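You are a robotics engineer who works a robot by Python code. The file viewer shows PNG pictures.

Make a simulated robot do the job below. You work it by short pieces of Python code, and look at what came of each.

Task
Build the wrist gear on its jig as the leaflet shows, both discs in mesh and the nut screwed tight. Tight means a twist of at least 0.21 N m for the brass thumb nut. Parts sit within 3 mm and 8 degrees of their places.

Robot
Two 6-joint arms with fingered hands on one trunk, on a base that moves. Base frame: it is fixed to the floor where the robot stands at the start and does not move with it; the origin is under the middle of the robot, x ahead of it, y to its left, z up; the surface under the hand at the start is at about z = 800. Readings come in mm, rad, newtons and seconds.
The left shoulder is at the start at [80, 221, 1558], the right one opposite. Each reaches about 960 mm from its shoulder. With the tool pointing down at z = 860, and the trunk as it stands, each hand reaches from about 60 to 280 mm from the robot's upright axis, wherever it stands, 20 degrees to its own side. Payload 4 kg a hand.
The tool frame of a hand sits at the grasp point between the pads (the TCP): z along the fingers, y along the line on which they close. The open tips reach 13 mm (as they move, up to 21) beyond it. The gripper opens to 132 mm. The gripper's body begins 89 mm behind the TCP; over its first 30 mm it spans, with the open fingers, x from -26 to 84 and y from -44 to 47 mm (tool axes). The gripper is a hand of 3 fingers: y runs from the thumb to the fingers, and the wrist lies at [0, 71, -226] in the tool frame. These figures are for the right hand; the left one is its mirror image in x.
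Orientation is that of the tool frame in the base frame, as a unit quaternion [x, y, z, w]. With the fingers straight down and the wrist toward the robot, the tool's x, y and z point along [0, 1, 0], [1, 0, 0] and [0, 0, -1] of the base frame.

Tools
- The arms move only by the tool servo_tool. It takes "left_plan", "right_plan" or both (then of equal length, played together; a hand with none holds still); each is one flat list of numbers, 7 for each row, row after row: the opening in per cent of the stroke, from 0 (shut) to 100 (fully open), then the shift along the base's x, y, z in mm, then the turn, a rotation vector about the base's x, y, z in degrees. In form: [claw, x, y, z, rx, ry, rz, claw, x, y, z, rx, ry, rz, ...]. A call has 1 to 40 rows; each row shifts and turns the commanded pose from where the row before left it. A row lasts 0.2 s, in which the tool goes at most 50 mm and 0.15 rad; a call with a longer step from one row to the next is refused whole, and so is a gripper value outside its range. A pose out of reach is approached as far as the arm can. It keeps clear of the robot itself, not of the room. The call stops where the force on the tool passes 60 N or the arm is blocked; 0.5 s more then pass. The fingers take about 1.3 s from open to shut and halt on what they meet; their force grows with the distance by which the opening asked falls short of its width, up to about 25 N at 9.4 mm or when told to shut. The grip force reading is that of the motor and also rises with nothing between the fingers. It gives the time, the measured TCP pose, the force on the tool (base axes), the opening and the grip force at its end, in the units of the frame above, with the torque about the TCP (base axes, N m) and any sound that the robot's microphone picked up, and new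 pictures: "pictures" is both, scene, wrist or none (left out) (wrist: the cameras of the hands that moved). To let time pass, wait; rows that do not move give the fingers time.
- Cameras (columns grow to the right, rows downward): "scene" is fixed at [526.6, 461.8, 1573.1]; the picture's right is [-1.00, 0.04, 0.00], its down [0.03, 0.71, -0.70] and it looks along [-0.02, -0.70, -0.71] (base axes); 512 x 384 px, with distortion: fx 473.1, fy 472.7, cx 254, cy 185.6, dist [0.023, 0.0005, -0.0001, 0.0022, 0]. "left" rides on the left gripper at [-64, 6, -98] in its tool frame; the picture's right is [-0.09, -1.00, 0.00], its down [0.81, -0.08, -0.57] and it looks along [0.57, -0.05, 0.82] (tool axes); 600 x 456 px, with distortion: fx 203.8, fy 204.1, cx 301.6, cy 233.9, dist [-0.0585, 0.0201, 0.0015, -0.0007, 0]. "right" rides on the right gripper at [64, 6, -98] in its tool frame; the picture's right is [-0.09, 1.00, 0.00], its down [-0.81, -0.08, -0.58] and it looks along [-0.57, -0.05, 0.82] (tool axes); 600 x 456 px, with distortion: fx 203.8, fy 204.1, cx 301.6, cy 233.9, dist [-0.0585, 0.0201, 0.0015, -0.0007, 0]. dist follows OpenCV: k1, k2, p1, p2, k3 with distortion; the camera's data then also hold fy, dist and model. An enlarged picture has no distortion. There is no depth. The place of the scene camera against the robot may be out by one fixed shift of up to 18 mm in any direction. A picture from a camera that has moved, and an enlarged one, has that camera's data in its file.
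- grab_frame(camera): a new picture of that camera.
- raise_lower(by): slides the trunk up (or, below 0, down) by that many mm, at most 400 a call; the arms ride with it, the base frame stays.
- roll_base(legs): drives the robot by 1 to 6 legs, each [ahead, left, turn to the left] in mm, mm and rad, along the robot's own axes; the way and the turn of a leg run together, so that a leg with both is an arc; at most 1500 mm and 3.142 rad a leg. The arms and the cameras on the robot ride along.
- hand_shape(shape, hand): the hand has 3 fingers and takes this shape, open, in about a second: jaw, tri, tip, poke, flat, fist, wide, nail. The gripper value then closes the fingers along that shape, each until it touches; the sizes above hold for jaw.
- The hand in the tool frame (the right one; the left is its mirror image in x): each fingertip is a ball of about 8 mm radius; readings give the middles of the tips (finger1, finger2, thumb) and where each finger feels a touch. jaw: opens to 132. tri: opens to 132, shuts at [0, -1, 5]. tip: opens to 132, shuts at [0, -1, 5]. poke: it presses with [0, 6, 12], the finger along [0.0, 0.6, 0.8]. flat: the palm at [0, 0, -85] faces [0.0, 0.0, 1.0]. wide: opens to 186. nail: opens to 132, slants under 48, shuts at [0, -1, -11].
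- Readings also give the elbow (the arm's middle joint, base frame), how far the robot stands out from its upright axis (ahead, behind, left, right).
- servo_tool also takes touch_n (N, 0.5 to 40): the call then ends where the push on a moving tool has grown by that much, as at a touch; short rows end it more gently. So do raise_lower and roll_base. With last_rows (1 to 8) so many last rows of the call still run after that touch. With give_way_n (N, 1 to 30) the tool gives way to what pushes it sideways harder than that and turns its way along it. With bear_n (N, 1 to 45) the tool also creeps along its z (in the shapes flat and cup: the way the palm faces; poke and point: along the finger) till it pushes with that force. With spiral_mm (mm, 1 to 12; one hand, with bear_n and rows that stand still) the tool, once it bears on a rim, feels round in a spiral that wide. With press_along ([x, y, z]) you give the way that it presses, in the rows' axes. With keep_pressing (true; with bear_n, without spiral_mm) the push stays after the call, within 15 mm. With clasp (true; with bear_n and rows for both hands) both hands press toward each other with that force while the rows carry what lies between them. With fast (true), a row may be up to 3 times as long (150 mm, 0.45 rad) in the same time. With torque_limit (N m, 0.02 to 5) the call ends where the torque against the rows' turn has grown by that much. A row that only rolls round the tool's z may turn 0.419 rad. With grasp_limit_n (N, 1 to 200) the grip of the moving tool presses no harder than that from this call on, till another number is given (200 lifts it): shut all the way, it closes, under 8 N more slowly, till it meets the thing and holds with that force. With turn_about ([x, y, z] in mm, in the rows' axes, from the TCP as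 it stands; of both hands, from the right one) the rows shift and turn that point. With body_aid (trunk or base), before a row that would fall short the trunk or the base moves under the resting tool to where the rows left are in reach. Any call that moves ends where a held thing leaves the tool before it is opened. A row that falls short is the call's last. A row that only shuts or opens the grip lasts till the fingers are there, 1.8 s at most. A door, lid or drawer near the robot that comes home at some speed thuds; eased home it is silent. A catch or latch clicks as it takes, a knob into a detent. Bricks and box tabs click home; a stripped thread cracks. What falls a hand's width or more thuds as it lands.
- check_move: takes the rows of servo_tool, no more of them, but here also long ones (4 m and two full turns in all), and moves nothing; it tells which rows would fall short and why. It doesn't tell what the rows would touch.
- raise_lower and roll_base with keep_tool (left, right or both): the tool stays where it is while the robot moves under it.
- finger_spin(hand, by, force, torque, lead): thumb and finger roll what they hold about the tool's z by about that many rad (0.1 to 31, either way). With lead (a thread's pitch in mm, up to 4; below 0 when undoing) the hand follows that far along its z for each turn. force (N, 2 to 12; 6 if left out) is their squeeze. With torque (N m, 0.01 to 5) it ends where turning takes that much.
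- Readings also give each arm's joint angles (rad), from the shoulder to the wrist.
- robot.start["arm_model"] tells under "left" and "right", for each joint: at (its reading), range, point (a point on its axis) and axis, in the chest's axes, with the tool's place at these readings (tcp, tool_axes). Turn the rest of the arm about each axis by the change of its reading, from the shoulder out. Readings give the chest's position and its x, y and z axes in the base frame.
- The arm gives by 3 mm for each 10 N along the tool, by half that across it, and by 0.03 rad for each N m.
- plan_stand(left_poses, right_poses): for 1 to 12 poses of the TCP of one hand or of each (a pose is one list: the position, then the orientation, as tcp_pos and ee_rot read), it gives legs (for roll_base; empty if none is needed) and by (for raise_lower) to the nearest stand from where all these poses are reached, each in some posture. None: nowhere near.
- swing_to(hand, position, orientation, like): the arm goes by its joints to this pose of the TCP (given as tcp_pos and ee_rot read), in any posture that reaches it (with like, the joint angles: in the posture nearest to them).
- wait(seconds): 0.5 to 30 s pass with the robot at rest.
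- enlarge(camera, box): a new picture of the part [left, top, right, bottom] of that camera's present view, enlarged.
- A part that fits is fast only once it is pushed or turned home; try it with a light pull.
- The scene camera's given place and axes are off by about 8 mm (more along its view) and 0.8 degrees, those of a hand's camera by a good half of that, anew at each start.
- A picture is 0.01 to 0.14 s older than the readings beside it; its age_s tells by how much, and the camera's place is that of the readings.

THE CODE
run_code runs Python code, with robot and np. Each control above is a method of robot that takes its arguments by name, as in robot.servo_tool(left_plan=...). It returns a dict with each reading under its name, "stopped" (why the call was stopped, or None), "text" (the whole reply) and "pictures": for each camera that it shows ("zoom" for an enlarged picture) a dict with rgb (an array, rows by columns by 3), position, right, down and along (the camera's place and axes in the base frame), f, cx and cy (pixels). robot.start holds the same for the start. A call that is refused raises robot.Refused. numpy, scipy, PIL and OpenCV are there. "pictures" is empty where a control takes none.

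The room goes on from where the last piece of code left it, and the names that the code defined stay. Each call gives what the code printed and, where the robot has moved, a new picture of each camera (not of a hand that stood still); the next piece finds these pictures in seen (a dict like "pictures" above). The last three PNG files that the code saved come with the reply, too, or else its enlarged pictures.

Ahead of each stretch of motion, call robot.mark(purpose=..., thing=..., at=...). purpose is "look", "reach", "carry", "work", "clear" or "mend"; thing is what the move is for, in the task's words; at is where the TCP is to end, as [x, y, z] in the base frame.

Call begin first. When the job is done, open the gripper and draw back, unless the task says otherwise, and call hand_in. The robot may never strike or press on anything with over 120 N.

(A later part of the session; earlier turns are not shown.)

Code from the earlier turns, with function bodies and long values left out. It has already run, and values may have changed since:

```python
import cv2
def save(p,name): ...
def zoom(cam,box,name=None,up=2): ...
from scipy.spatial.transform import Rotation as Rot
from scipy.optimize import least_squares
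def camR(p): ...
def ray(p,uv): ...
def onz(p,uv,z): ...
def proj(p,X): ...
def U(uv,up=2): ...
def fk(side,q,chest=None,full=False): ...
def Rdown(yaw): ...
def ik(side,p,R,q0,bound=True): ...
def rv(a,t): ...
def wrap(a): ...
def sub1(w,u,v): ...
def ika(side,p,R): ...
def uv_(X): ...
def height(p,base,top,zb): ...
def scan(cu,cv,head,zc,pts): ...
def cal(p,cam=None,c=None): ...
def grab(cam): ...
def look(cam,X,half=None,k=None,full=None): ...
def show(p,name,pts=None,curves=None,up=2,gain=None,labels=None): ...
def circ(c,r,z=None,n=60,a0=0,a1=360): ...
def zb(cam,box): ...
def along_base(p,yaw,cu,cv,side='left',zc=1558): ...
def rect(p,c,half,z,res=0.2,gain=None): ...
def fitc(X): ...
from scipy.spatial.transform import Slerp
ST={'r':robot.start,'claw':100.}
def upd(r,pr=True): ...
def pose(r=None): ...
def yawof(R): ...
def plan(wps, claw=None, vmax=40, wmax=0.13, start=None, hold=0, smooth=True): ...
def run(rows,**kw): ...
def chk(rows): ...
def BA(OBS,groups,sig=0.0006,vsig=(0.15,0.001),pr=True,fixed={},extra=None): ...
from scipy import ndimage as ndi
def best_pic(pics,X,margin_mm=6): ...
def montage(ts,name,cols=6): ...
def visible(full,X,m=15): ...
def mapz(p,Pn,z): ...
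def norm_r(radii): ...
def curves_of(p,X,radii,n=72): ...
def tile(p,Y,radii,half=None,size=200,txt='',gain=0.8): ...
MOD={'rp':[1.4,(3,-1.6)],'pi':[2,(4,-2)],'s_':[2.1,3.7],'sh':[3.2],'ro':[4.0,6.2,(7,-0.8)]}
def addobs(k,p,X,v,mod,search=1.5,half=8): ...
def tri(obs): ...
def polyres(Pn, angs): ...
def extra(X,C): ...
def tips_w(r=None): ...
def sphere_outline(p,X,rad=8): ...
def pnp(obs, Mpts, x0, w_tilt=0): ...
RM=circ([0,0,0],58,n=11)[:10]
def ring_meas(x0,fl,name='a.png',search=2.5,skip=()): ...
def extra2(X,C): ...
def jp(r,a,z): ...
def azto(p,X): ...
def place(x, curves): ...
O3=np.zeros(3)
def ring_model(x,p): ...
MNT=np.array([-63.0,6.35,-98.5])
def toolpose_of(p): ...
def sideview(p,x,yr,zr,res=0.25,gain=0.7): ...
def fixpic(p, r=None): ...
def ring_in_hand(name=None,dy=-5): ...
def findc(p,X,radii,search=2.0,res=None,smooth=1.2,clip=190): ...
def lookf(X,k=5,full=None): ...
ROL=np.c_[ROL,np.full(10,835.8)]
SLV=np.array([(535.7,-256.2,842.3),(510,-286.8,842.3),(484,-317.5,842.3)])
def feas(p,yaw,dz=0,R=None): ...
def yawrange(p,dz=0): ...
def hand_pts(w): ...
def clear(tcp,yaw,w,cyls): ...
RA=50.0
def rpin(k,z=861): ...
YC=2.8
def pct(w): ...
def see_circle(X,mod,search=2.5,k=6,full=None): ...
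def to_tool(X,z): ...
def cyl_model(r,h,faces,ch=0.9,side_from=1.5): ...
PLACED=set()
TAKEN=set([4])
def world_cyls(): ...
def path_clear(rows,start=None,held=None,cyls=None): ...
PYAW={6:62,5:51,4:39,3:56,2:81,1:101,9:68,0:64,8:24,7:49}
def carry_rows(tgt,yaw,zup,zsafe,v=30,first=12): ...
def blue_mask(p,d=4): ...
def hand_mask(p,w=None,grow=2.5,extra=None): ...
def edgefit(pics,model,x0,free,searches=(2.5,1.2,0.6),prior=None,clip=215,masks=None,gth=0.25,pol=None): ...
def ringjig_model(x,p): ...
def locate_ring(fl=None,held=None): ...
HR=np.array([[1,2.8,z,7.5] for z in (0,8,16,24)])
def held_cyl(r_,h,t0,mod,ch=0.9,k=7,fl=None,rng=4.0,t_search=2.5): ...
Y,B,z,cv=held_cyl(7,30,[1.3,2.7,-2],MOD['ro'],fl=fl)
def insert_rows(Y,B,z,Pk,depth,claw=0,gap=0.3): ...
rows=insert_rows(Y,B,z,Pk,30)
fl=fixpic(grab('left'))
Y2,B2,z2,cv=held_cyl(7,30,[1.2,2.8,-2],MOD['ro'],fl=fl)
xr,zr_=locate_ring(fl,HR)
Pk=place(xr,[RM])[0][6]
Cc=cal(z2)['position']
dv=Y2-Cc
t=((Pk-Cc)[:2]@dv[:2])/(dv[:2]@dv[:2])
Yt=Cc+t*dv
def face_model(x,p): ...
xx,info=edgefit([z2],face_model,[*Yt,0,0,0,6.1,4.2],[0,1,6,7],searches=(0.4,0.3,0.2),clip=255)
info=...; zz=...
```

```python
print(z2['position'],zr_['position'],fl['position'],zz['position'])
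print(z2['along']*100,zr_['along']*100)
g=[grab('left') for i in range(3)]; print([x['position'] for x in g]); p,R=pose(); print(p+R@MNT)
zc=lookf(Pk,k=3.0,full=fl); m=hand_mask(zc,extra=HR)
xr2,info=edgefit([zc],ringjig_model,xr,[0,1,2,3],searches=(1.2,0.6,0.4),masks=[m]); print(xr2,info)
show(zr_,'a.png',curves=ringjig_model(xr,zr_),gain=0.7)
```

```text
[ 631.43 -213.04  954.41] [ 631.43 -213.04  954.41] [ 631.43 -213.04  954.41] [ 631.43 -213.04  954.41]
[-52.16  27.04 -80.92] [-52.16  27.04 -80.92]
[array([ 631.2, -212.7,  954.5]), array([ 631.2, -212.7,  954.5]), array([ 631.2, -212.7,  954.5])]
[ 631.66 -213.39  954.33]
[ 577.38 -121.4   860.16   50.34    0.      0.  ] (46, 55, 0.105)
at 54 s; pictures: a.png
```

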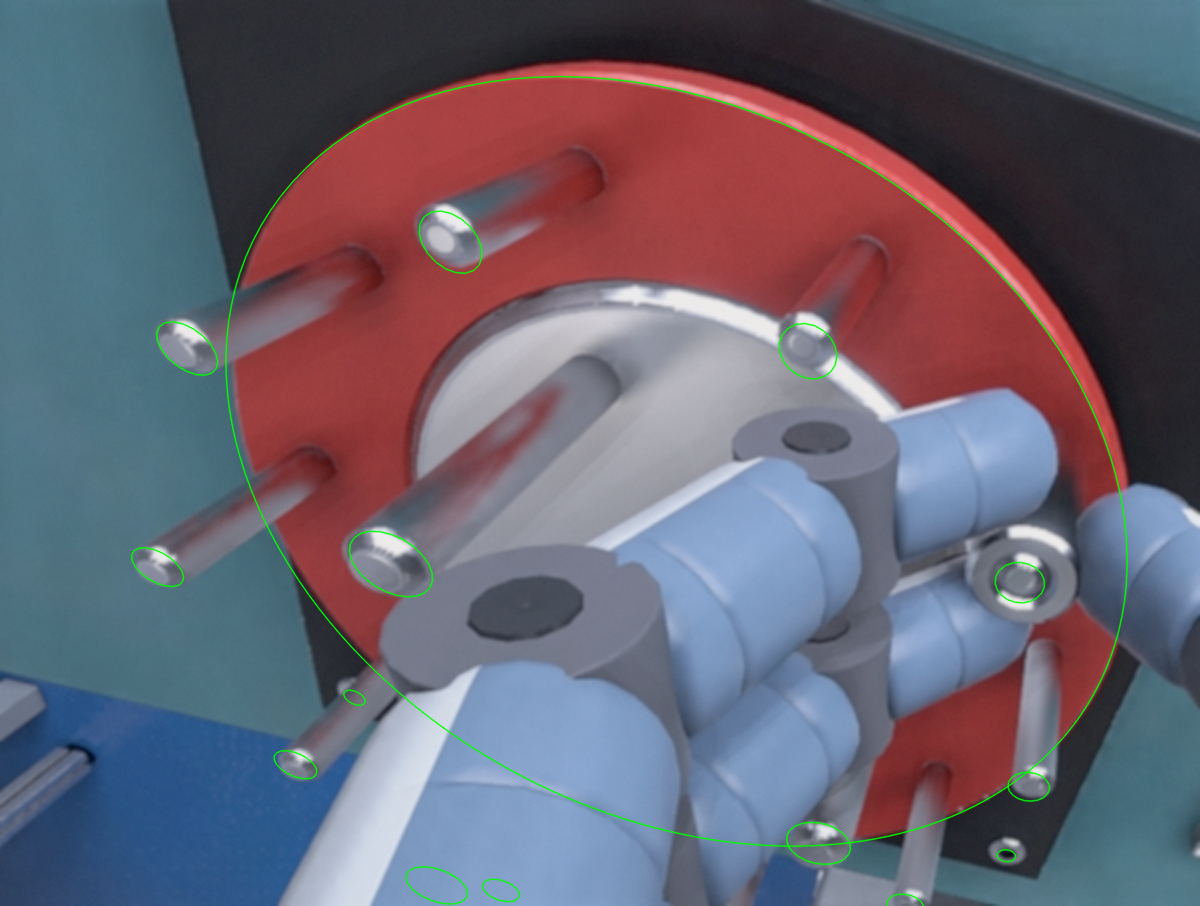

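```python
JC=np.array([577.6,-121.2])
JF={'pinB':jp(32,0,879.3),'pinA':jp(32,120,879.3),'pinC':jp(32,240,879.3),'shaft':jp(0,0,890.85),'s_top':jp(98.99,45,815.5),'s_left':jp(98.99,135,815.5),'s_bot':jp(98.99,225,815.5),'s_right':jp(98.99,315,815.5)}
MOD['rp']=[1.5,(3,-2.2)]; MOD['ro']=[4.2,6.15,(7,-0.9,'near'),(3.3,-0.9,'far')]; MOD['sh']=[3.2]; MOD['s_']=[2.1,3.5]
RTOP=861.0; HIDE=set()
def occluded(fl,X,spheres,rad=3):
    Cc=cal(fl)['position']; d=X-Cc; L=np.linalg.norm(d); d/=L; v=spheres[:,:3]-Cc; t=v@d
    dist=np.linalg.norm(v-np.outer(t,d),axis=1); return np.any((t<L-2)&(t>0)&(dist<spheres[:,3]+rad*t/L))
def locate(fl=None,held=None,skip=(),name=None,search=1.6,pr=True):
    global RA
    fl=fl or fixpic(grab('left')); pt,Rt=toolpose_of(fl); H=hand_pts(ST['r']['left_opening'])+[0,0,0,1.5]
    if held is not None: H=np.vstack([H,held])
    H=np.c_[H[:,:3]@Rt.T+pt,H[:,3]]
    F=[(k,v,MOD[k[:2]],0) for k,v in JF.items() if k not in HIDE]+[('r%d'%k,rpin(k,RTOP if k in PLACED else 861),MOD['ro' if k in PLACED else 'rp'],1) for k in range(10) if k not in skip]
    ob=[];ts=[]; Cc=cal(fl)['position']
    for k,X,mod,onring in F:
        el=np.degrees(np.arctan2(Cc[2]-X[2],np.linalg.norm(Cc[:2]-X[:2])))
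        if el<33 or not visible(fl,X,14) or occluded(fl,X,H,5 if mod is MOD['ro'] else 3): continue
        z=lookf(X,k=6,full=fl); Y,uv,sc=findc(z,X,mod,search=search,clip=215)
        if name: ts.append(tile(z,Y,mod,half=8.5,size=130,txt='%s %.2f'%(k,sc)))
        if sc>0.42: ob.append((k,X,ray(cal(z),uv)[0],onring,sc,0.25 if mod is MOD['ro'] else 0.18))
    def f(x):
        e=[]
        for k,X,d,onring,sc,s in ob:
            Xn=X.copy()
            if onring: Xn[:2]=JC+rv([0,0,1],np.radians(x[3]))[:2,:2]@(X[:2]-JC)
            e.append(np.cross(Xn+x[:3]-Cc,d)/s)
        return np.r_[np.ravel(e),x[:3]/0.6,x[3]/1.0]
    r=least_squares(f,np.zeros(4),loss='soft_l1',f_scale=1.5); x=r.x
    e=np.linalg.norm(f(x)[:-4].reshape(-1,3),axis=1)*[o[5] for o in ob]
    if sum(o[3] for o in ob)>=2: RA+=x[3]
    if pr: print('locate off',x[:3],'RA %.2f'%RA,'n',len(ob),'res',e.round(1))
    if name and ts: montage(ts,name,9)
    return x[:3]
off=locate(fl,HR,skip=(6,),name='a.png')
Y2,B2,z2,cv=held_cyl(7,30,[0.5,2.8,-3.2],MOD['ro'],fl=fl); print(Y2-(rpin(6)+off))
```

```text
locate off [ 0.09 -0.62 -0.93] RA 50.53 n 6 res [0.2 0.2 0.3 0.2 0.4 0.4]
held: top [ 0.52  2.93 -3.19] bottom [ 0.56  1.39 26.77] scores 0.79 0.36
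[ 0.6  -0.86  0.18]
at 54 s; pictures: a.png
```

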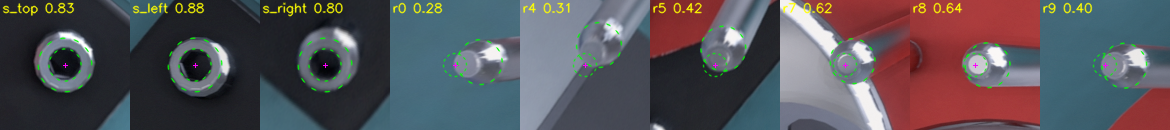

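```python
MOD['rp']=[1.5,(3,-1.6)]; MOD['pi']=[2.0,(4,-2.1)]; RTOP=860.3; PTOP=860.3; RA=50.2
def rpin(k,z=860.3): a=np.radians(RA+36*k); return np.r_[JC+58*np.array([np.cos(a),np.sin(a)]),z]
import inspect
def locate(fl=None,held=None,skip=(),name=None,search=1.6,pr=True):
    global RA
    fl=fl or fixpic(grab('left')); pt,Rt=toolpose_of(fl); H=hand_pts(ST['r']['left_opening'])+[0,0,0,1.5]
    if held is not None: H=np.vstack([H,held])
    H=np.c_[H[:,:3]@Rt.T+pt,H[:,3]]
    F=[(k,v,MOD[k[:2]],0) for k,v in JF.items() if k not in HIDE]+[('r%d'%k,rpin(k),MOD['ro' if k in PLACED else 'rp'],1) for k in range(10) if k not in skip]
    ob=[];ts=[]; Cc=cal(fl)['position']
    for k,X,mod,onring in F:
        el=np.degrees(np.arctan2(Cc[2]-X[2],np.linalg.norm(Cc[:2]-X[:2])))
        if el<33 or not visible(fl,X,14) or occluded(fl,X,H,5 if mod is MOD['ro'] else 3): continue
        z=lookf(X,k=6,full=fl); Y,uv,sc=findc(z,X,mod,search=search,clip=215)
        if name: ts.append(tile(z,Y,mod,half=8.5,size=130,txt='%s %.2f'%(k,sc)))
        if sc>0.45: ob.append((k,X,ray(cal(z),uv)[0],onring,sc,0.3 if mod is MOD['ro'] else 0.18))
    if not ob: print('locate: nothing'); return np.zeros(3)
    def f(x):
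        e=[]
        for k,X,d,onring,sc,s in ob:
            Xn=X.copy()
            if onring: Xn[:2]=JC+rv([0,0,1],np.radians(x[3]))[:2,:2]@(X[:2]-JC)
            e.append(np.cross(Xn+x[:3]-Cc,d)/s)
        return np.r_[np.ravel(e),x[:3]/0.6,x[3]/1.0]
    r=least_squares(f,np.zeros(4),loss='soft_l1',f_scale=1.5); x=r.x
    e=np.linalg.norm(f(x)[:-4].reshape(-1,3),axis=1)*[o[5] for o in ob]
    if sum(o[3] for o in ob)>=2: RA+=x[3]
    if pr: print('locate off',x[:3],'RA %.2f'%RA,'n',len(ob),'res',e.round(1))
    if name and ts: montage(ts,name,9)
    return x[:3]
def choose_roller(y_from,y_to):
    best=None
    for i in range(10):
        if i in TAKEN: continue
        cyl=[[*ROL[j],7] for j in range(10) if j!=i and j not in TAKEN]+[[*s,6] for s in SLV]
        lim=yawrange(ROL[i]+[0,0,50])[0]
        for yaw in range(max(lim[0],5),lim[1]-3,3):
            c=clear(np.r_[ROL[i,:2],833]-Rdown(yaw)@[0,YC,0],yaw,17,cyl)
            sc=min(c,5.5)*10-0.25*(abs(yaw-y_from)+abs(yaw-y_to))-0.02*np.linalg.norm(ROL[i,:2]-JC)
            if best is None or sc>best[0]: best=(sc,i,yaw,c)
    return best[1:]
def leave_rows(tgt,yaw,zsafe,w_rel,w_next,zhigh_end=None,v=35):
    # open, rise, travel, come down to the hover
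    p,R=pose(); d=np.r_[tgt[:2]-p[:2],0]; L=np.linalg.norm(d); u=d/L; y0=yawof(R)
    first=[[pct(w_rel),0,0,0,0,0,0]]; ST['claw']=pct(w_rel)
    return first,(p,R,u,L,y0)
def go_next(tgt,yaw,w_rel=13,w_next=17,zsafe=898,v=35,what='roller',rise=14):
    p,R=pose(); d=np.r_[tgt[:2]-p[:2],0]; L=np.linalg.norm(d); u=d/L; y0=yawof(R); ST['claw']=pct(w_rel)
    best=None
    for zs in (p[2]+rise+4,885,895,903,912,922):
        if zs<p[2]+rise: continue
        for fr in (0.3,0.5,0.7,0.85):
            rows=plan([(p+[0,0,rise],R,pct(w_rel),10),(np.r_[(p+u*4)[:2],zs],y0,pct(w_rel),22),(np.r_[(p+u*L*fr)[:2],zs],y0+(yaw-y0)*fr,pct(w_next),v),(np.r_[(tgt-u*8)[:2],tgt[2]+9],yaw,pct(w_next),v),(tgt,yaw,pct(w_next),12)],hold=2)
            cy=world_cyls(); c=path_clear(rows,cyls=[q for q in cy if np.linalg.norm(np.array(q[:2])-p[:2])>8])
            own=path_clear(rows,cyls=[q for q in cy if np.linalg.norm(np.array(q[:2])-p[:2])<=8] or [[0,0,0,1]])
            ok=c[3:].min()>=5 and c[:3].min()>=0 and own[3:].min()>=4
            if ok: best=rows;break
        if best is not None: break
    assert best is not None,(c,own)
    print('path',len(best),zs,fr,c)
    robot.mark(purpose='clear',thing=ST.get('thing','roller'),at=[float(x) for x in p+[0,0,rise]])
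    run([[pct(w_rel),0,0,0,0,0,0]])
    robot.mark(purpose='reach',thing=what,at=[float(x) for x in tgt]); ST['thing']=what
    return run(best)
PLACED.add(6)
i,yaw,c=choose_roller(62,PYAW[5]); print(i,yaw,c); CUR=(i,yaw)
r=go_next(np.r_[ROL[i,:2],858]-Rdown(yaw)@[0,YC,0],yaw)
```

```text
5 53 7.071370084283512
path 11 885 0.3 [ 3.  4.  7.  7. 14. 25. 21. 16. 12. 12. 12.]
t 55.4 stop None p [ 574.3 -183.9  856.7] yaw 62.0 tilt [0.61 3.39] F [-0.4, -0.6, 0.3] T [0.0, -0.03, 0.03] open 11.5 g 0.0
    {'left_mean force': [-0.3, 0.66, 0.12], 'right_mean force': [-0.18, 0.09, -0.01], "left joints allow a turn about the tool's z of": [1.571, -0.873]}
t 57.7 stop None p [ 428.7 -215.3  856.4] yaw 53.2 tilt [0.25 0.04] F [-0.7, -0.2, 1.1] T [-0.02, 0.02, 0.01] open 16.9 g 0.2
    {'left_mean force': [-0.26, -0.11, -0.39], 'right_mean force': [0.06, -0.05, 0.06], "left joints allow a turn about the tool's z of": [1.92, -0.524]}
at 58 s; pictures: scene, left
```

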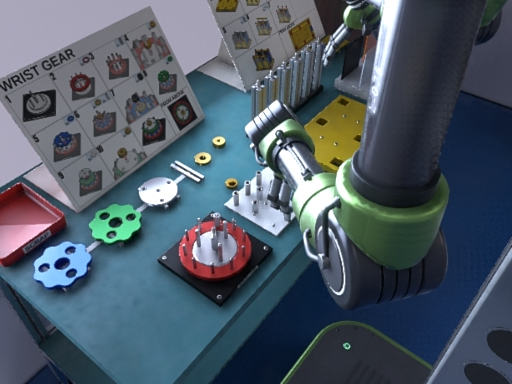

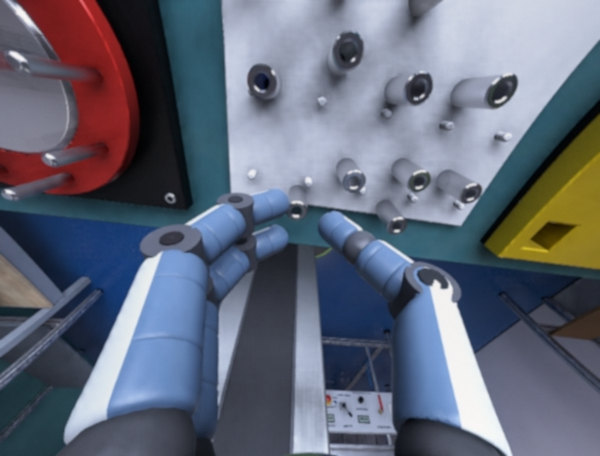

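```python
ROL[:,2]=836.3
GB={'top':np.array([0.5,2.85,-3.2]),'bot':np.array([0,1.3,26.8])}
def pick_cyl(X,mod,yaw,w=17,yc=2.3,xc=0.3,dz=-3.0,force=5,what='roller',name=None):
    Y,sc,z,pt,Rt=see_circle(X,mod,search=3.0); print('seen',Y,'moved',Y-X,'%.2f'%sc,'tool',to_tool(Y,z))
    if name: show(z,name,curves=[circ(Y,6.15)],up=1)
    assert sc>0.5,'part not found where expected'
    tgt=Y+[0,0,dz]-Rdown(yaw)@[xc,yc,0]
    robot.mark(purpose='reach',thing=what,at=[float(v) for v in tgt])
    rows=plan([(np.r_[tgt[:2],pt[2]-8],yaw,pct(w),8),(tgt,yaw,pct(w),9)],start=(pt,Rt),smooth=False,hold=2)
    rows=np.vstack([rows,[[0,0,0,0,0,0,0]]])
    r=run(rows,grasp_limit_n=force)
    assert r.get('left_touch') and all(t is not None for t in r['left_touch']) and r['left_grasp_force']>2,'no three-point hold'
    return r
def upright(yaw,top,bot):
    R=Rdown(yaw); ax=R@(top-bot); ax/=np.linalg.norm(ax); return Rot.from_rotvec(np.cross(ax,[0,0,1.])).as_matrix()@R
def carry_to(Pk,yaw,top,bot,rad=7,gap=7,v=35,what='roller',first=13,zup=None):
    p,R=pose(); R1=upright(yaw,top,bot); tgt=Pk+[0,0,gap]-R1@bot
    d=np.r_[tgt[:2]-p[:2],0]; L=np.linalg.norm(d); u=d/L; S=Slerp([0,1],Rot.from_matrix([R,R1])); best=None
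    for zs in sorted(set([tgt[2]+4,max(tgt[2]+4,906),max(tgt[2]+4,915),max(tgt[2]+4,927)])):
        for fr in (0.6,0.4,0.25,0.1):
            for zu in ([zup] if zup else (p[2]+first+8,p[2]+40)):
                rows=plan([(p+[0,0,first],None,None,12),(np.r_[(p+u*3)[:2],zu],None,None,22),(np.r_[(p+u*max(L*fr,6))[:2],zs],S(fr).as_matrix(),None,v),(np.r_[(tgt-u*8)[:2],zs],R1,None,v),(tgt,R1,None,9)],hold=2)
                c=path_clear(rows,held=(*bot,rad))
                if c[1:].min()>=4 and c.min()>=2: best=rows;break
            if best is not None: break
        if best is not None: break
    assert best is not None,c
    print('path',len(best),zs,fr,zu,c)
    robot.mark(purpose='carry',thing=what,at=[float(x) for x in tgt-[0,0,gap+30]])
    r=run(best); assert r['stopped'] is None
    return r
def check_hover(k,name='a.png'):
    fl=fixpic(grab('left')); off=locate(fl,HR,skip=(k,))
    Y,B,z,cv=held_cyl(7,30,GB['top'],MOD['ro'],fl=fl); Pk=rpin(k)+off; print('pin-bottom',Pk-B,'lean',(Y-B)[:2])
    show(z,name,curves=cv+[circ(Pk,1.5),circ(Pk,3,Pk[2]-30)],gain=0.7,up=1)
    return Y,B,z,Pk
i,yaw=CUR; pick_cyl(ROL[i],MOD['ro'],yaw); TAKEN.add(i)
k=5; carry_to(rpin(k),PYAW[k],GB['top'],GB['bot'])
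Y,B,z,Pk=check_hover(k)
```

```text
seen [ 429.89 -211.94  836.3 ] moved [-0.01  0.47  0.  ] 0.75 tool [ 1.51  3.08 20.22]
t 60.2 stop None p [ 428.  -212.9  833.7] yaw 52.6 tilt [-0.29  0.22] F [-0.1, 0.4, 0.0] T [0.01, 0.01, -0.02] open 5.4 g 5.2
    {'left_mean force': [0.1, -0.27, -0.26], 'left_touch': [[-6.0, 6.7, 5.0], [5.2, 7.2, 5.6], [-0.2, -3.4, 4.7]], 'right_mean force': [-0.01, -0.05, -0.14], "left joints allow a turn about the tool's z of": [5.411, -0.524]}
path 9 897.9935978508216 0.6 854.7 [11. 14. 24. 38. 19.  9.  7.  7.  7.]
t 62.2 stop None p [ 539.  -168.7  896.5] yaw 51.3 tilt [1.27 2.59] F [-2.0, 1.0, -1.2] T [-0.02, 0.0, 0.03] open 2.6 g 4.8
    {'left_mean force': [-0.11, 0.26, -0.63], 'left_touch': [[-5.8, 7.3, 5.3], [6.7, 6.8, 4.8], [-0.1, -3.0, 4.4]], 'right_mean force': [-0.18, 0.03, 0.14], "left joints allow a turn about the tool's z of": [1.047, -0.873]}
locate off [ 1.03 -0.18  0.62] RA 50.65 n 9 res [0.1 0.2 0.5 0.1 0.1 1.  0.3 0.2 0.2]
held: top [-0.16  3.   -3.2 ] bottom [-0.49  1.81 26.77] scores 0.70 0.46
pin-bottom [ 0.1   0.45 -9.79] lean [-0.19 -0.19]
at 62 s; pictures: scene, left, a.png
```

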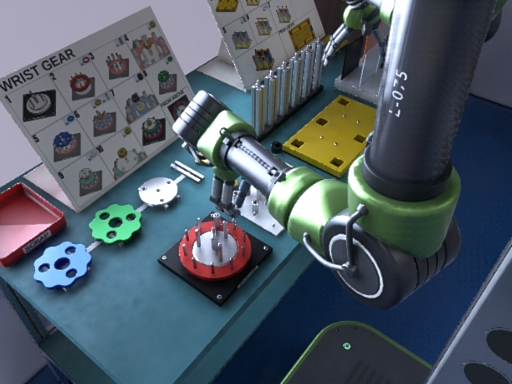

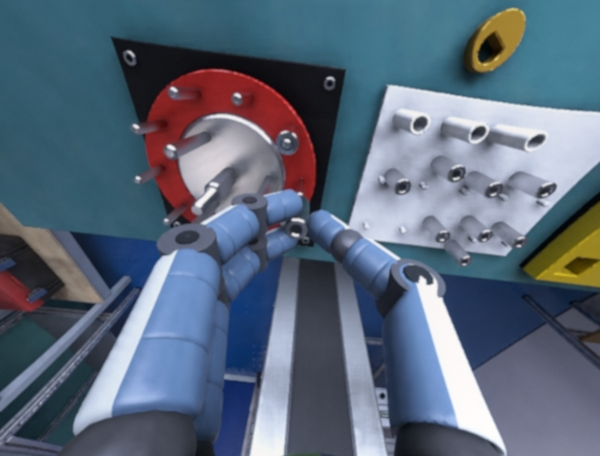

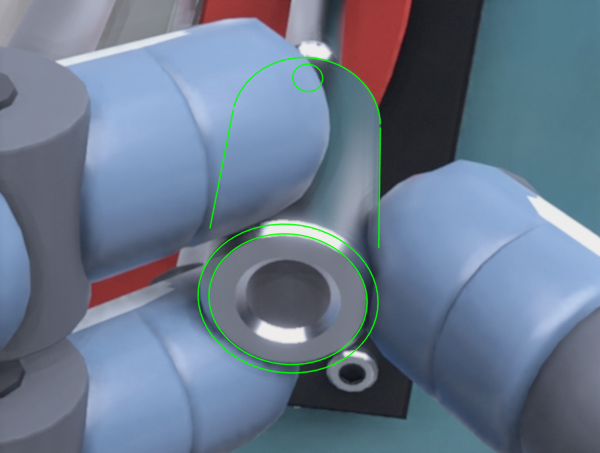

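```python
def clearR(tcp,R,w,cyls):
    H=hand_pts(w); Pw=H[:,:3]@R.T+tcp; cy=np.array(cyls)
    dr=np.linalg.norm(Pw[:,None,:2]-cy[None,:,:2],axis=2)-cy[None,:,3]; dz=Pw[:,None,2]-cy[None,:,2]
    return (np.where(dz>0,np.hypot(np.maximum(dr,0),dz),dr)-H[:,3:4]).min()
def max_depth(Y,B,z,Pk,full=30,margin=1.2,ws=(4,12)):
    pt,Rt=toolpose_of(z); ax=(Y-B)/np.linalg.norm(Y-B); Rc=Rot.from_rotvec(np.cross(ax,[0,0,1.])).as_matrix(); R1=Rc@Rt; off=Rc@(pt-B)
    cy=[q for q in world_cyls() if np.linalg.norm(np.array(q[:2])-Pk[:2])>5]
    for d in np.arange(full,0,-0.5):
        c=min(clearR(Pk-[0,0,d]+off,R1,w,cy) for w in ws)
        if c>margin: return d,c
def insert_rows(Y,B,z,Pk,depth,claw=0,gap=0.3):
    pt,Rt=toolpose_of(z); ax=(Y-B)/np.linalg.norm(Y-B); w=np.cross(ax,[0,0,1.]); Rc=Rot.from_rotvec(w).as_matrix()
    R1=Rc@Rt; off=Rc@(pt-B); h0=B[2]-Pk[2]; h1=min(max(h0-3.5,2.5),3.5)
    a=plan([(np.r_[Pk[:2],Pk[2]+h1]+off,R1,claw,3.0)],start=(pt,Rt),smooth=False,wmax=0.04)
    rest=h1+depth-gap; steps=[2.5,2.5,2.5]; rest-=7.5
    if rest>4: n=int(np.ceil((rest-3)/5)); steps+=[(rest-3)/n]*n+[2,1]
    elif rest>0: steps+=[rest]
    return np.vstack([a,[[claw,0,0,-s,0,0,0] for s in steps],[[claw,0,0,0,0,0,0]]])
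d,c=max_depth(Y,B,z,Pk,margin=0.8); print(d,c)
r=run(insert_rows(Y,B,z,Pk,d,gap=0),touch_n=3)
fl=fixpic(grab('left')); Y2,B2,z2,cv=held_cyl(7,30,GB['top'],MOD['ro'],fl=fl); off=locate(fl,HR,skip=(k,)); print(B2-rpin(k)-off)
show(z2,'a.png',curves=cv,gain=0.7,up=1); show(look('scene',rpin(k),k=8),'b.png',up=1)
```

```text
11.0 0.8389388510249383
t 64.4 stop None p [ 538.1 -167.1  874.7] yaw 51.3 tilt [0.8  2.63] F [0.6, -0.9, -0.9] T [-0.01, -0.01, -0.03] open 3.5 g 4.0
    {'left_touch': [[-5.7, 7.1, 4.7], [5.6, 7.0, 4.6], [-0.6, -2.9, 3.7]], "left joints allow a turn about the tool's z of": [1.222, -0.873]}
held: top [-0.23  3.11 -3.2 ] bottom [-0.45  0.97 26.72] scores 0.74 0.44
locate off [-0.34  0.01 -0.17] RA 50.30 n 10 res [0.2 0.6 0.3 0.3 0.1 0.2 0.5 0.3 0.1 0.1]
[ -0.71   0.23 -10.86]
at 64 s; pictures: scene, left, a.png, b.png
```

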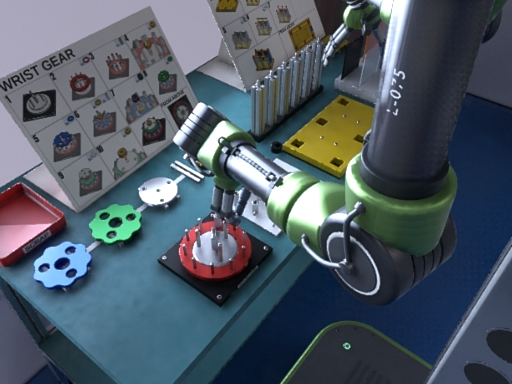

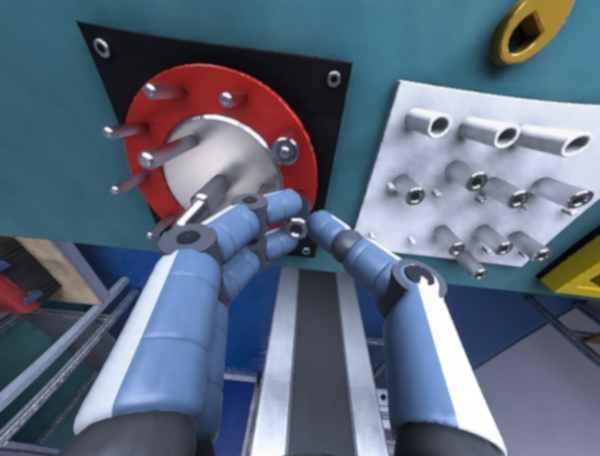

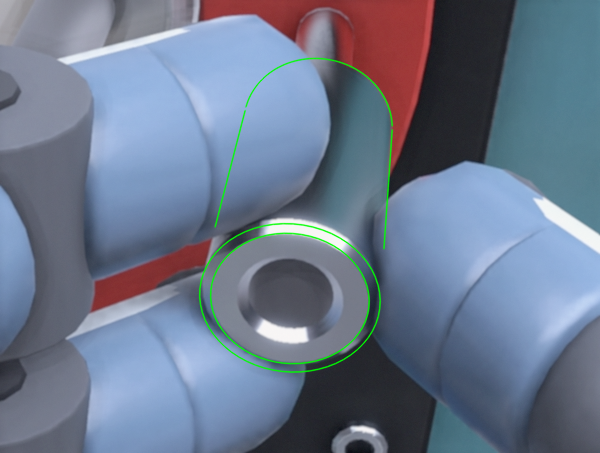

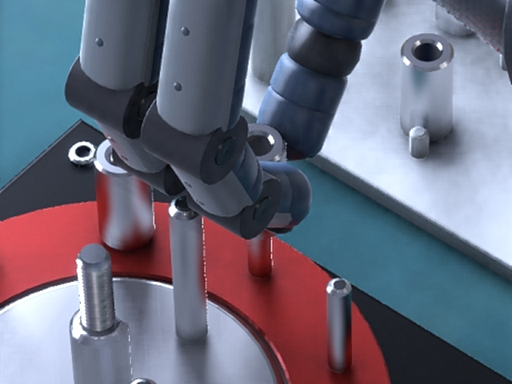

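```python
GB={'top':np.array([0.1,2.9,-3.2]),'bot':np.array([-0.2,1.5,26.8])}
def next_roller(k_done,k_next):
    PLACED.add(k_done)
    i,yaw,c=choose_roller(PYAW[k_done],PYAW[k_next]); print('roller',i,yaw,round(c,1))
    go_next(np.r_[ROL[i,:2],857]-Rdown(yaw)@[0.3,2.3,0],yaw,w_rel=12)
    return i,yaw
def scene_check(name='b.png'):
    z=look('scene',np.r_[JC,845],k=4.8); show(z,name,curves=[circ(rpin(k),6.15) for k in PLACED],up=2)
i,yaw=next_roller(5,4); scene_check()
pick_cyl(ROL[i],MOD['ro'],yaw); TAKEN.add(i)
k=4; carry_to(rpin(k),PYAW[k],GB['top'],GB['bot'],gap=6)
Y,B,z,Pk=check_hover(k); print(max_depth(Y,B,z,Pk))
```

```text
roller 0 41 7.2
path 8 892.7 0.3 [ 2.  3. 12. 25. 14. 11. 11. 11.]
t 65.6 stop None p [ 537.9 -167.1  874.5] yaw 51.3 tilt [0.8  2.63] F [-0.2, -0.2, -0.4] T [0.01, -0.02, 0.0] open 11.0 g 0.0
    {'left_mean force': [0.34, -0.53, 0.1], 'right_mean force': [-0.1, 0.2, -0.1], "left joints allow a turn about the tool's z of": [1.222, -0.873]}
t 67.3 stop None p [ 493.8 -237.   859.2] yaw 41.1 tilt [-0.14 -0.31] F [0.3, 0.3, 0.3] T [0.04, 0.01, -0.02] open 15.9 g 0.1
    {'left_mean force': [0.09, -0.18, -0.34], 'right_mean force': [-0.21, 0.46, 0.12], "left joints allow a turn about the tool's z of": [1.571, -1.047]}
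seen [ 495.82 -233.66  836.3 ] moved [0.42 1.64 0.  ] 0.71 tool [ 2.19  3.63 22.92]
t 69.8 stop None p [ 495.6 -234.   831.9] yaw 41.1 tilt [0.2  0.16] F [-0.7, -0.1, 0.5] T [0.02, -0.02, 0.0] open 2.6 g 4.9
    {'left_mean force': [-0.02, -0.12, 0.04], 'left_touch': [[-6.6, 5.6, 5.3], [7.8, 6.3, 4.5], [1.0, -4.0, 3.8]], 'right_mean force': [-0.02, -0.18, -0.15], "left joints allow a turn about the tool's z of": [5.061, -1.047]}
path 9 897.0016559457853 0.6 852.9 [12. 15. 24. 22. 15.  8.  6.  6.  6.]
t 71.7 stop None p [ 517.7 -138.6  892.4] yaw 38.5 tilt [1.4  2.12] F [-0.5, -0.7, -0.5] T [-0.01, 0.01, -0.02] open 2.6 g 5.0
    {'left_mean force': [0.08, 0.03, -0.13], 'left_touch': [[-6.4, 5.9, 5.5], [6.5, 6.7, 4.8], [0.7, -4.0, 3.9]], 'right_mean force': [0.19, -0.19, 0.14], "left joints allow a turn about the tool's z of": [0.873, -1.047]}
locate off [-0.65  0.82 -0.65] RA 50.10 n 11 res [0.4 0.2 0.5 0.4 0.2 0.4 0.3 0.4 0.1 0.1 0.1]
held: top [ 1.79  2.66 -3.19] bottom [ 1.84  0.72 26.75] scores 0.74 0.41
pin-bottom [ 2.42  1.6  -6.68] lean [0.81 0.06]
(np.float64(30.0), np.float64(3.974562958957833))
at 72 s; pictures: scene, left, b.png, a.png
```

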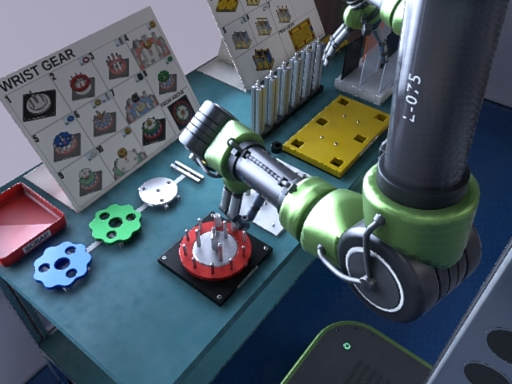

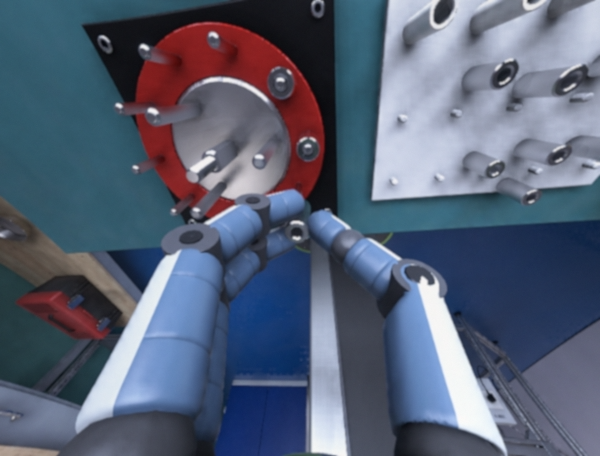

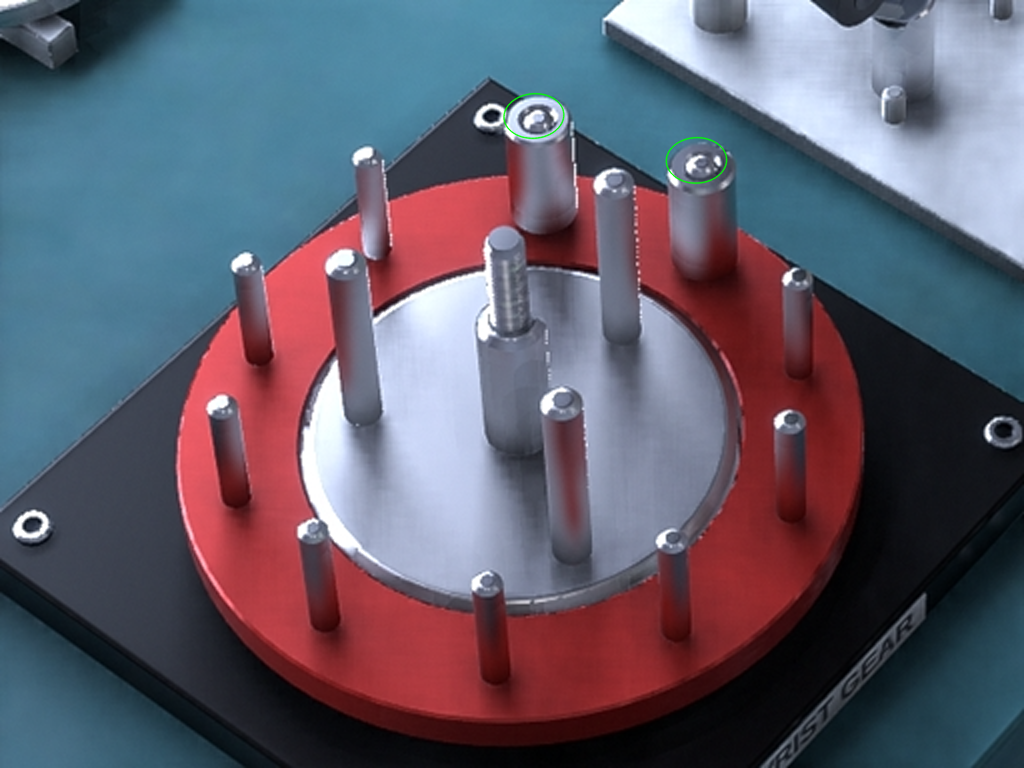

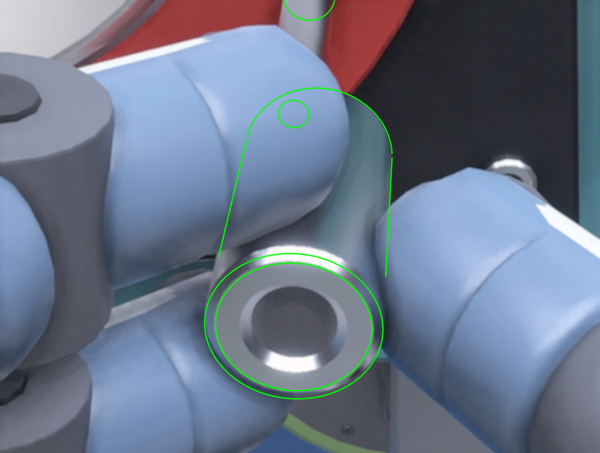

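```python
def face_depth(z,Y,radii):
    def m(x,p): return place(x,[circ(O3,r,n=72) for r in radii])
    x,info=edgefit([z],m,[*Y,0,0,0],[0,1,2,4,5],searches=(0.45,0.3,0.2),clip=255,prior=lambda x:[x[4]/3,x[5]/3,(x[2]-Y[2])/4])
    return x,info
def held_cyl(r_,h,t0,mod,ch=0.9,k=7,fl=None,rng=4.0,t_search=2.5,face=(6.16,),zfix=False):
    fl=fl or fixpic(grab('left')); pt,Rt=toolpose_of(fl); X0=pt+Rt@np.array(t0,float)
    z=lookf(X0-[0,0,h/2.5],k=k,full=fl); pt,Rt=toolpose_of(z); X0=pt+Rt@np.array(t0,float)
    Y,uv,sc=findc(z,X0,mod,search=t_search,clip=255); pc=cal(z)
    xf,info=face_depth(z,Y,face); Cc=pc['position']; ta=to_tool(xf[:3],z); tc=to_tool(Cc,z)
    zg=tc[2]+(ta[2]-tc[2])*(0.3-tc[0])/(ta[0]-tc[0])   # depth if centred in the V of the fingers
    zt=t0[2] if zfix else 0.55*ta[2]+0.45*zg
    Y=Cc+(xf[:3]-Cc)*(zt-tc[2])/(ta[2]-tc[2])
    w=ST['r']['left_opening']; H=hand_pts(w); m=np.zeros(z['rgb'].shape[:2],np.uint8)
    for hh in H[[0,1,2,3,36,37,38]]: cv2.fillConvexPoly(m,np.round(proj(pc,sphere_outline(z,pt+Rt@hh[:3],hh[3]+1.3))).astype(np.int32),1)
    g=np.sqrt(z['rgb'].astype(np.float32)+4); gx=ndi.gaussian_filter(g,(2,2,0),order=(0,1,0)); gy=ndi.gaussian_filter(g,(2,2,0),order=(1,0,0))
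    J=[(gx*gx).sum(2),(gy*gy).sum(2),(gx*gy).sum(2)]
    Cl=pc['position']-Y; az=np.degrees(np.arctan2(Cl[1],Cl[0])); b=np.degrees(np.arccos(r_/np.hypot(*Cl[:2])))
    base=[circ(O3,r_,-(h-ch),n=60,a0=az-b+3,a1=az+b-3)]
    for s in (-1,1):
        a=np.radians(az+s*b); base.append(np.c_[np.full(24,r_*np.cos(a)),np.full(24,r_*np.sin(a)),np.linspace(-8,-(h-ch),24)])
    def curves(d):
        Rm=Rot.from_rotvec([d[1]/h,-d[0]/h,0]).as_matrix(); return [c@Rm.T+Y for c in base]
    def score(d):
        qs=[proj(pc,c) for c in curves(d)]; q=np.vstack(qs); t=np.vstack([np.gradient(a,axis=0) for a in qs]); t/=np.linalg.norm(t,axis=1)[:,None]
        co=[q[:,1],q[:,0]]; a,bb,c=[ndi.map_coordinates(j,co,order=1) for j in J]; vis=1-ndi.map_coordinates(m,co,order=0)
        rad=np.maximum(a*t[:,1]**2+bb*t[:,0]**2-2*c*t[:,0]*t[:,1],0); tan=np.maximum(a+bb-rad,0)
        return (vis*np.tanh(rad**0.25/0.6)*rad/(rad+25*tan+1e-6)).sum()/(vis.sum()+25)-0.002*(d[0]**2+d[1]**2)
    gr=np.arange(-rng,rng+.01,0.25); D=np.stack(np.meshgrid(gr,gr),-1).reshape(-1,2); S_=np.array([score(d) for d in D]); d=D[S_.argmax()]
    gr=np.arange(-.25,.26,0.0625); D=d+np.stack(np.meshgrid(gr,gr),-1).reshape(-1,2); S2=np.array([score(d) for d in D]); d=D[S2.argmax()]
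    B=Y+np.r_[d,-np.sqrt(h*h-d@d)]
    print('held: top',to_tool(Y,z),'bottom',to_tool(B,z),'scores %.2f %.2f'%(sc,S2.max()),'z size/groove %.1f %.1f'%(ta[2],zg),'face tilt',xf[4:],'lean tilt',np.degrees([d[1]/h,-d[0]/h]))
    return Y,B,z,curves(d)+[circ(Y,face[0])]
Y,B,z,Pk=check_hover(k)
```

```text
locate off [-0.65  0.85 -0.69] RA 50.07 n 11 res [0.4 0.3 0.5 0.3 0.2 0.4 0.2 0.4 0.4 0.1 0.1]
held: top [ 0.4   2.73 -5.2 ] bottom [ 0.91  0.91 24.74] scores 0.74 0.40 z size/groove -5.1 -5.3 face tilt [-0.08  0.59] lean tilt [0.72 1.91]
pin-bottom [ 1.72  2.35 -8.72] lean [ 1.   -0.38]
at 72 s; pictures: a.png
```

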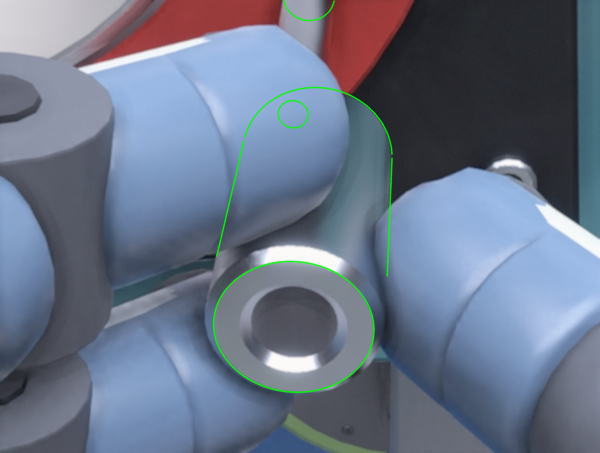

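```python
def insert_and_verify(k,Y,B,z,Pk,name='c.png'):
    d,c=max_depth(Y,B,z,Pk); print('depth',d,round(c,1))
    robot.mark(purpose='carry',thing='roller',at=[float(v) for v in rpin(k,857)])
    t0=to_tool(Y,z); r=run(insert_rows(Y,B,z,Pk,d,gap=0.6),touch_n=3)
    fl=fixpic(grab('left')); Y2,B2,z2,cv=held_cyl(7,30,t0,MOD['ro'],fl=fl); off=locate(fl,HR,skip=(k,)); e=Y2-rpin(k)-off; print('top-pin',e)
    show(z2,name,curves=cv,gain=0.7,up=1)
    assert abs(e[2]-(30-d))<3.5 and np.linalg.norm(e[:2])<2.2,'not home'
def cycle(k,kn,Y,B,z,Pk):
    insert_and_verify(k,Y,B,z,Pk)
    i,yaw=next_roller(k,kn); scene_check()
    pick_cyl(ROL[i],MOD['ro'],yaw,dz=-2.6); TAKEN.add(i)
    carry_to(rpin(kn),PYAW[kn],GB['top'],GB['bot'],gap=6)
    out=check_hover(kn); print(max_depth(*out)); return out
Y,B,z,Pk=cycle(4,3,Y,B,z,Pk)
```

```text
depth 30.0 2.7
t 74.5 stop None p [ 519.  -136.1  855. ] yaw 38.5 tilt [3.31 1.58] F [-0.3, -0.3, -0.1] T [0.0, -0.02, -0.01] open 3.0 g 4.6
    {'left_touch': [[-5.3, 4.9, 5.1], [7.3, 5.8, 5.3], [1.2, -3.6, 4.0]], "left joints allow a turn about the tool's z of": [1.222, -1.047]}
held: top [ 0.23  2.49 -5.28] bottom [ 1.46  0.93 24.65] scores 0.80 0.30 z size/groove -5.4 -5.2 face tilt [ 0.11 -0.35] lean tilt [1.55 0.48]
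locate off [-0.04 -0.14  0.43] RA 49.88 n 10 res [0.2 0.3 0.5 0.3 0.2 0.5 0.6 0.6 0.2 0.2]
top-pin [-0.53  0.75  0.07]
roller 8 53 5.6
path 11 873.0 0.3 [ 4.  5.  6. 13. 33. 22. 18. 14. 11. 11. 11.]
t 75.6 stop None p [ 518.6 -135.6  854.8] yaw 38.5 tilt [3.31 1.58] F [1.4, -0.1, -0.1] T [0.0, -0.01, -0.01] open 9.7 g 0.0
    {'left_mean force': [0.45, -0.33, 0.16], 'right_mean force': [0.05, 0.0, -0.11], "left joints allow a turn about the tool's z of": [1.222, -1.047]}
t 77.9 stop None p [ 381.5 -266.7  854.8] yaw 53.2 tilt [0.25 0.04] F [0.9, -0.6, 0.3] T [0.01, -0.01, 0.0] open 15.0 g 0.0
    {'left_mean force': [-0.44, -0.38, -0.17], 'right_mean force': [0.19, 0.17, 0.16], "left joints allow a turn about the tool's z of": [5.585, -0.349]}
seen [ 384.39 -263.24  836.3 ] moved [0.99 0.76 0.  ] 0.63 tool [ 0.06  4.98 18.88]
t 80.5 stop None p [ 383.4 -264.2  832.8] yaw 53.2 tilt [ 0.22 -0.07] F [0.8, -0.3, 0.6] T [-0.02, 0.01, -0.01] open 3.5 g 5.0
    {'left_mean force': [-0.15, -0.21, -0.07], 'left_touch': [[-6.7, 6.4, 4.9], [5.1, 7.4, 5.7], [-1.2, -3.3, 4.6]], 'right_mean force': [0.11, 0.0, 0.06], "left joints allow a turn about the tool's z of": [5.585, -0.524]}
path 12 897.0016559457853 0.6 853.8 [ 8.  9. 12. 12. 32. 46. 23. 12.  8.  6.  6.  6.]
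t 83.0 stop None p [ 522.2 -102.5  894.7] yaw 55.8 tilt [0.85 2.37] F [0.4, -0.6, 0.3] T [0.03, 0.0, -0.02] open 3.7 g 4.9
    {'left_mean force': [0.73, 0.21, -0.49], 'left_touch': [[-6.8, 7.1, 5.0], [5.8, 7.3, 4.5], [-0.7, -3.1, 3.9]], 'right_mean force': [0.17, 0.39, 0.23], "left joints allow a turn about the tool's z of": [1.047, -0.873]}
locate off [ 0.15  0.09 -0.66] RA 50.62 n 11 res [0.1 0.3 0.5 0.1 0.3 0.2 0.2 0.3 0.4 0.5 0.4]
held: top [-0.19  3.42 -3.73] bottom [ 0.5   1.76 26.22] scores 0.76 0.33 z size/groove -4.3 -3.0 face tilt [0.11 0.91] lean tilt [0.6  2.03]
pin-bottom [ 1.03 -1.4  -8.78] lean [ 1.06 -0.31]
(np.float64(30.0), np.float64(2.986594186073763))
at 83 s; pictures: scene, left, c.png, b.png, a.png
```

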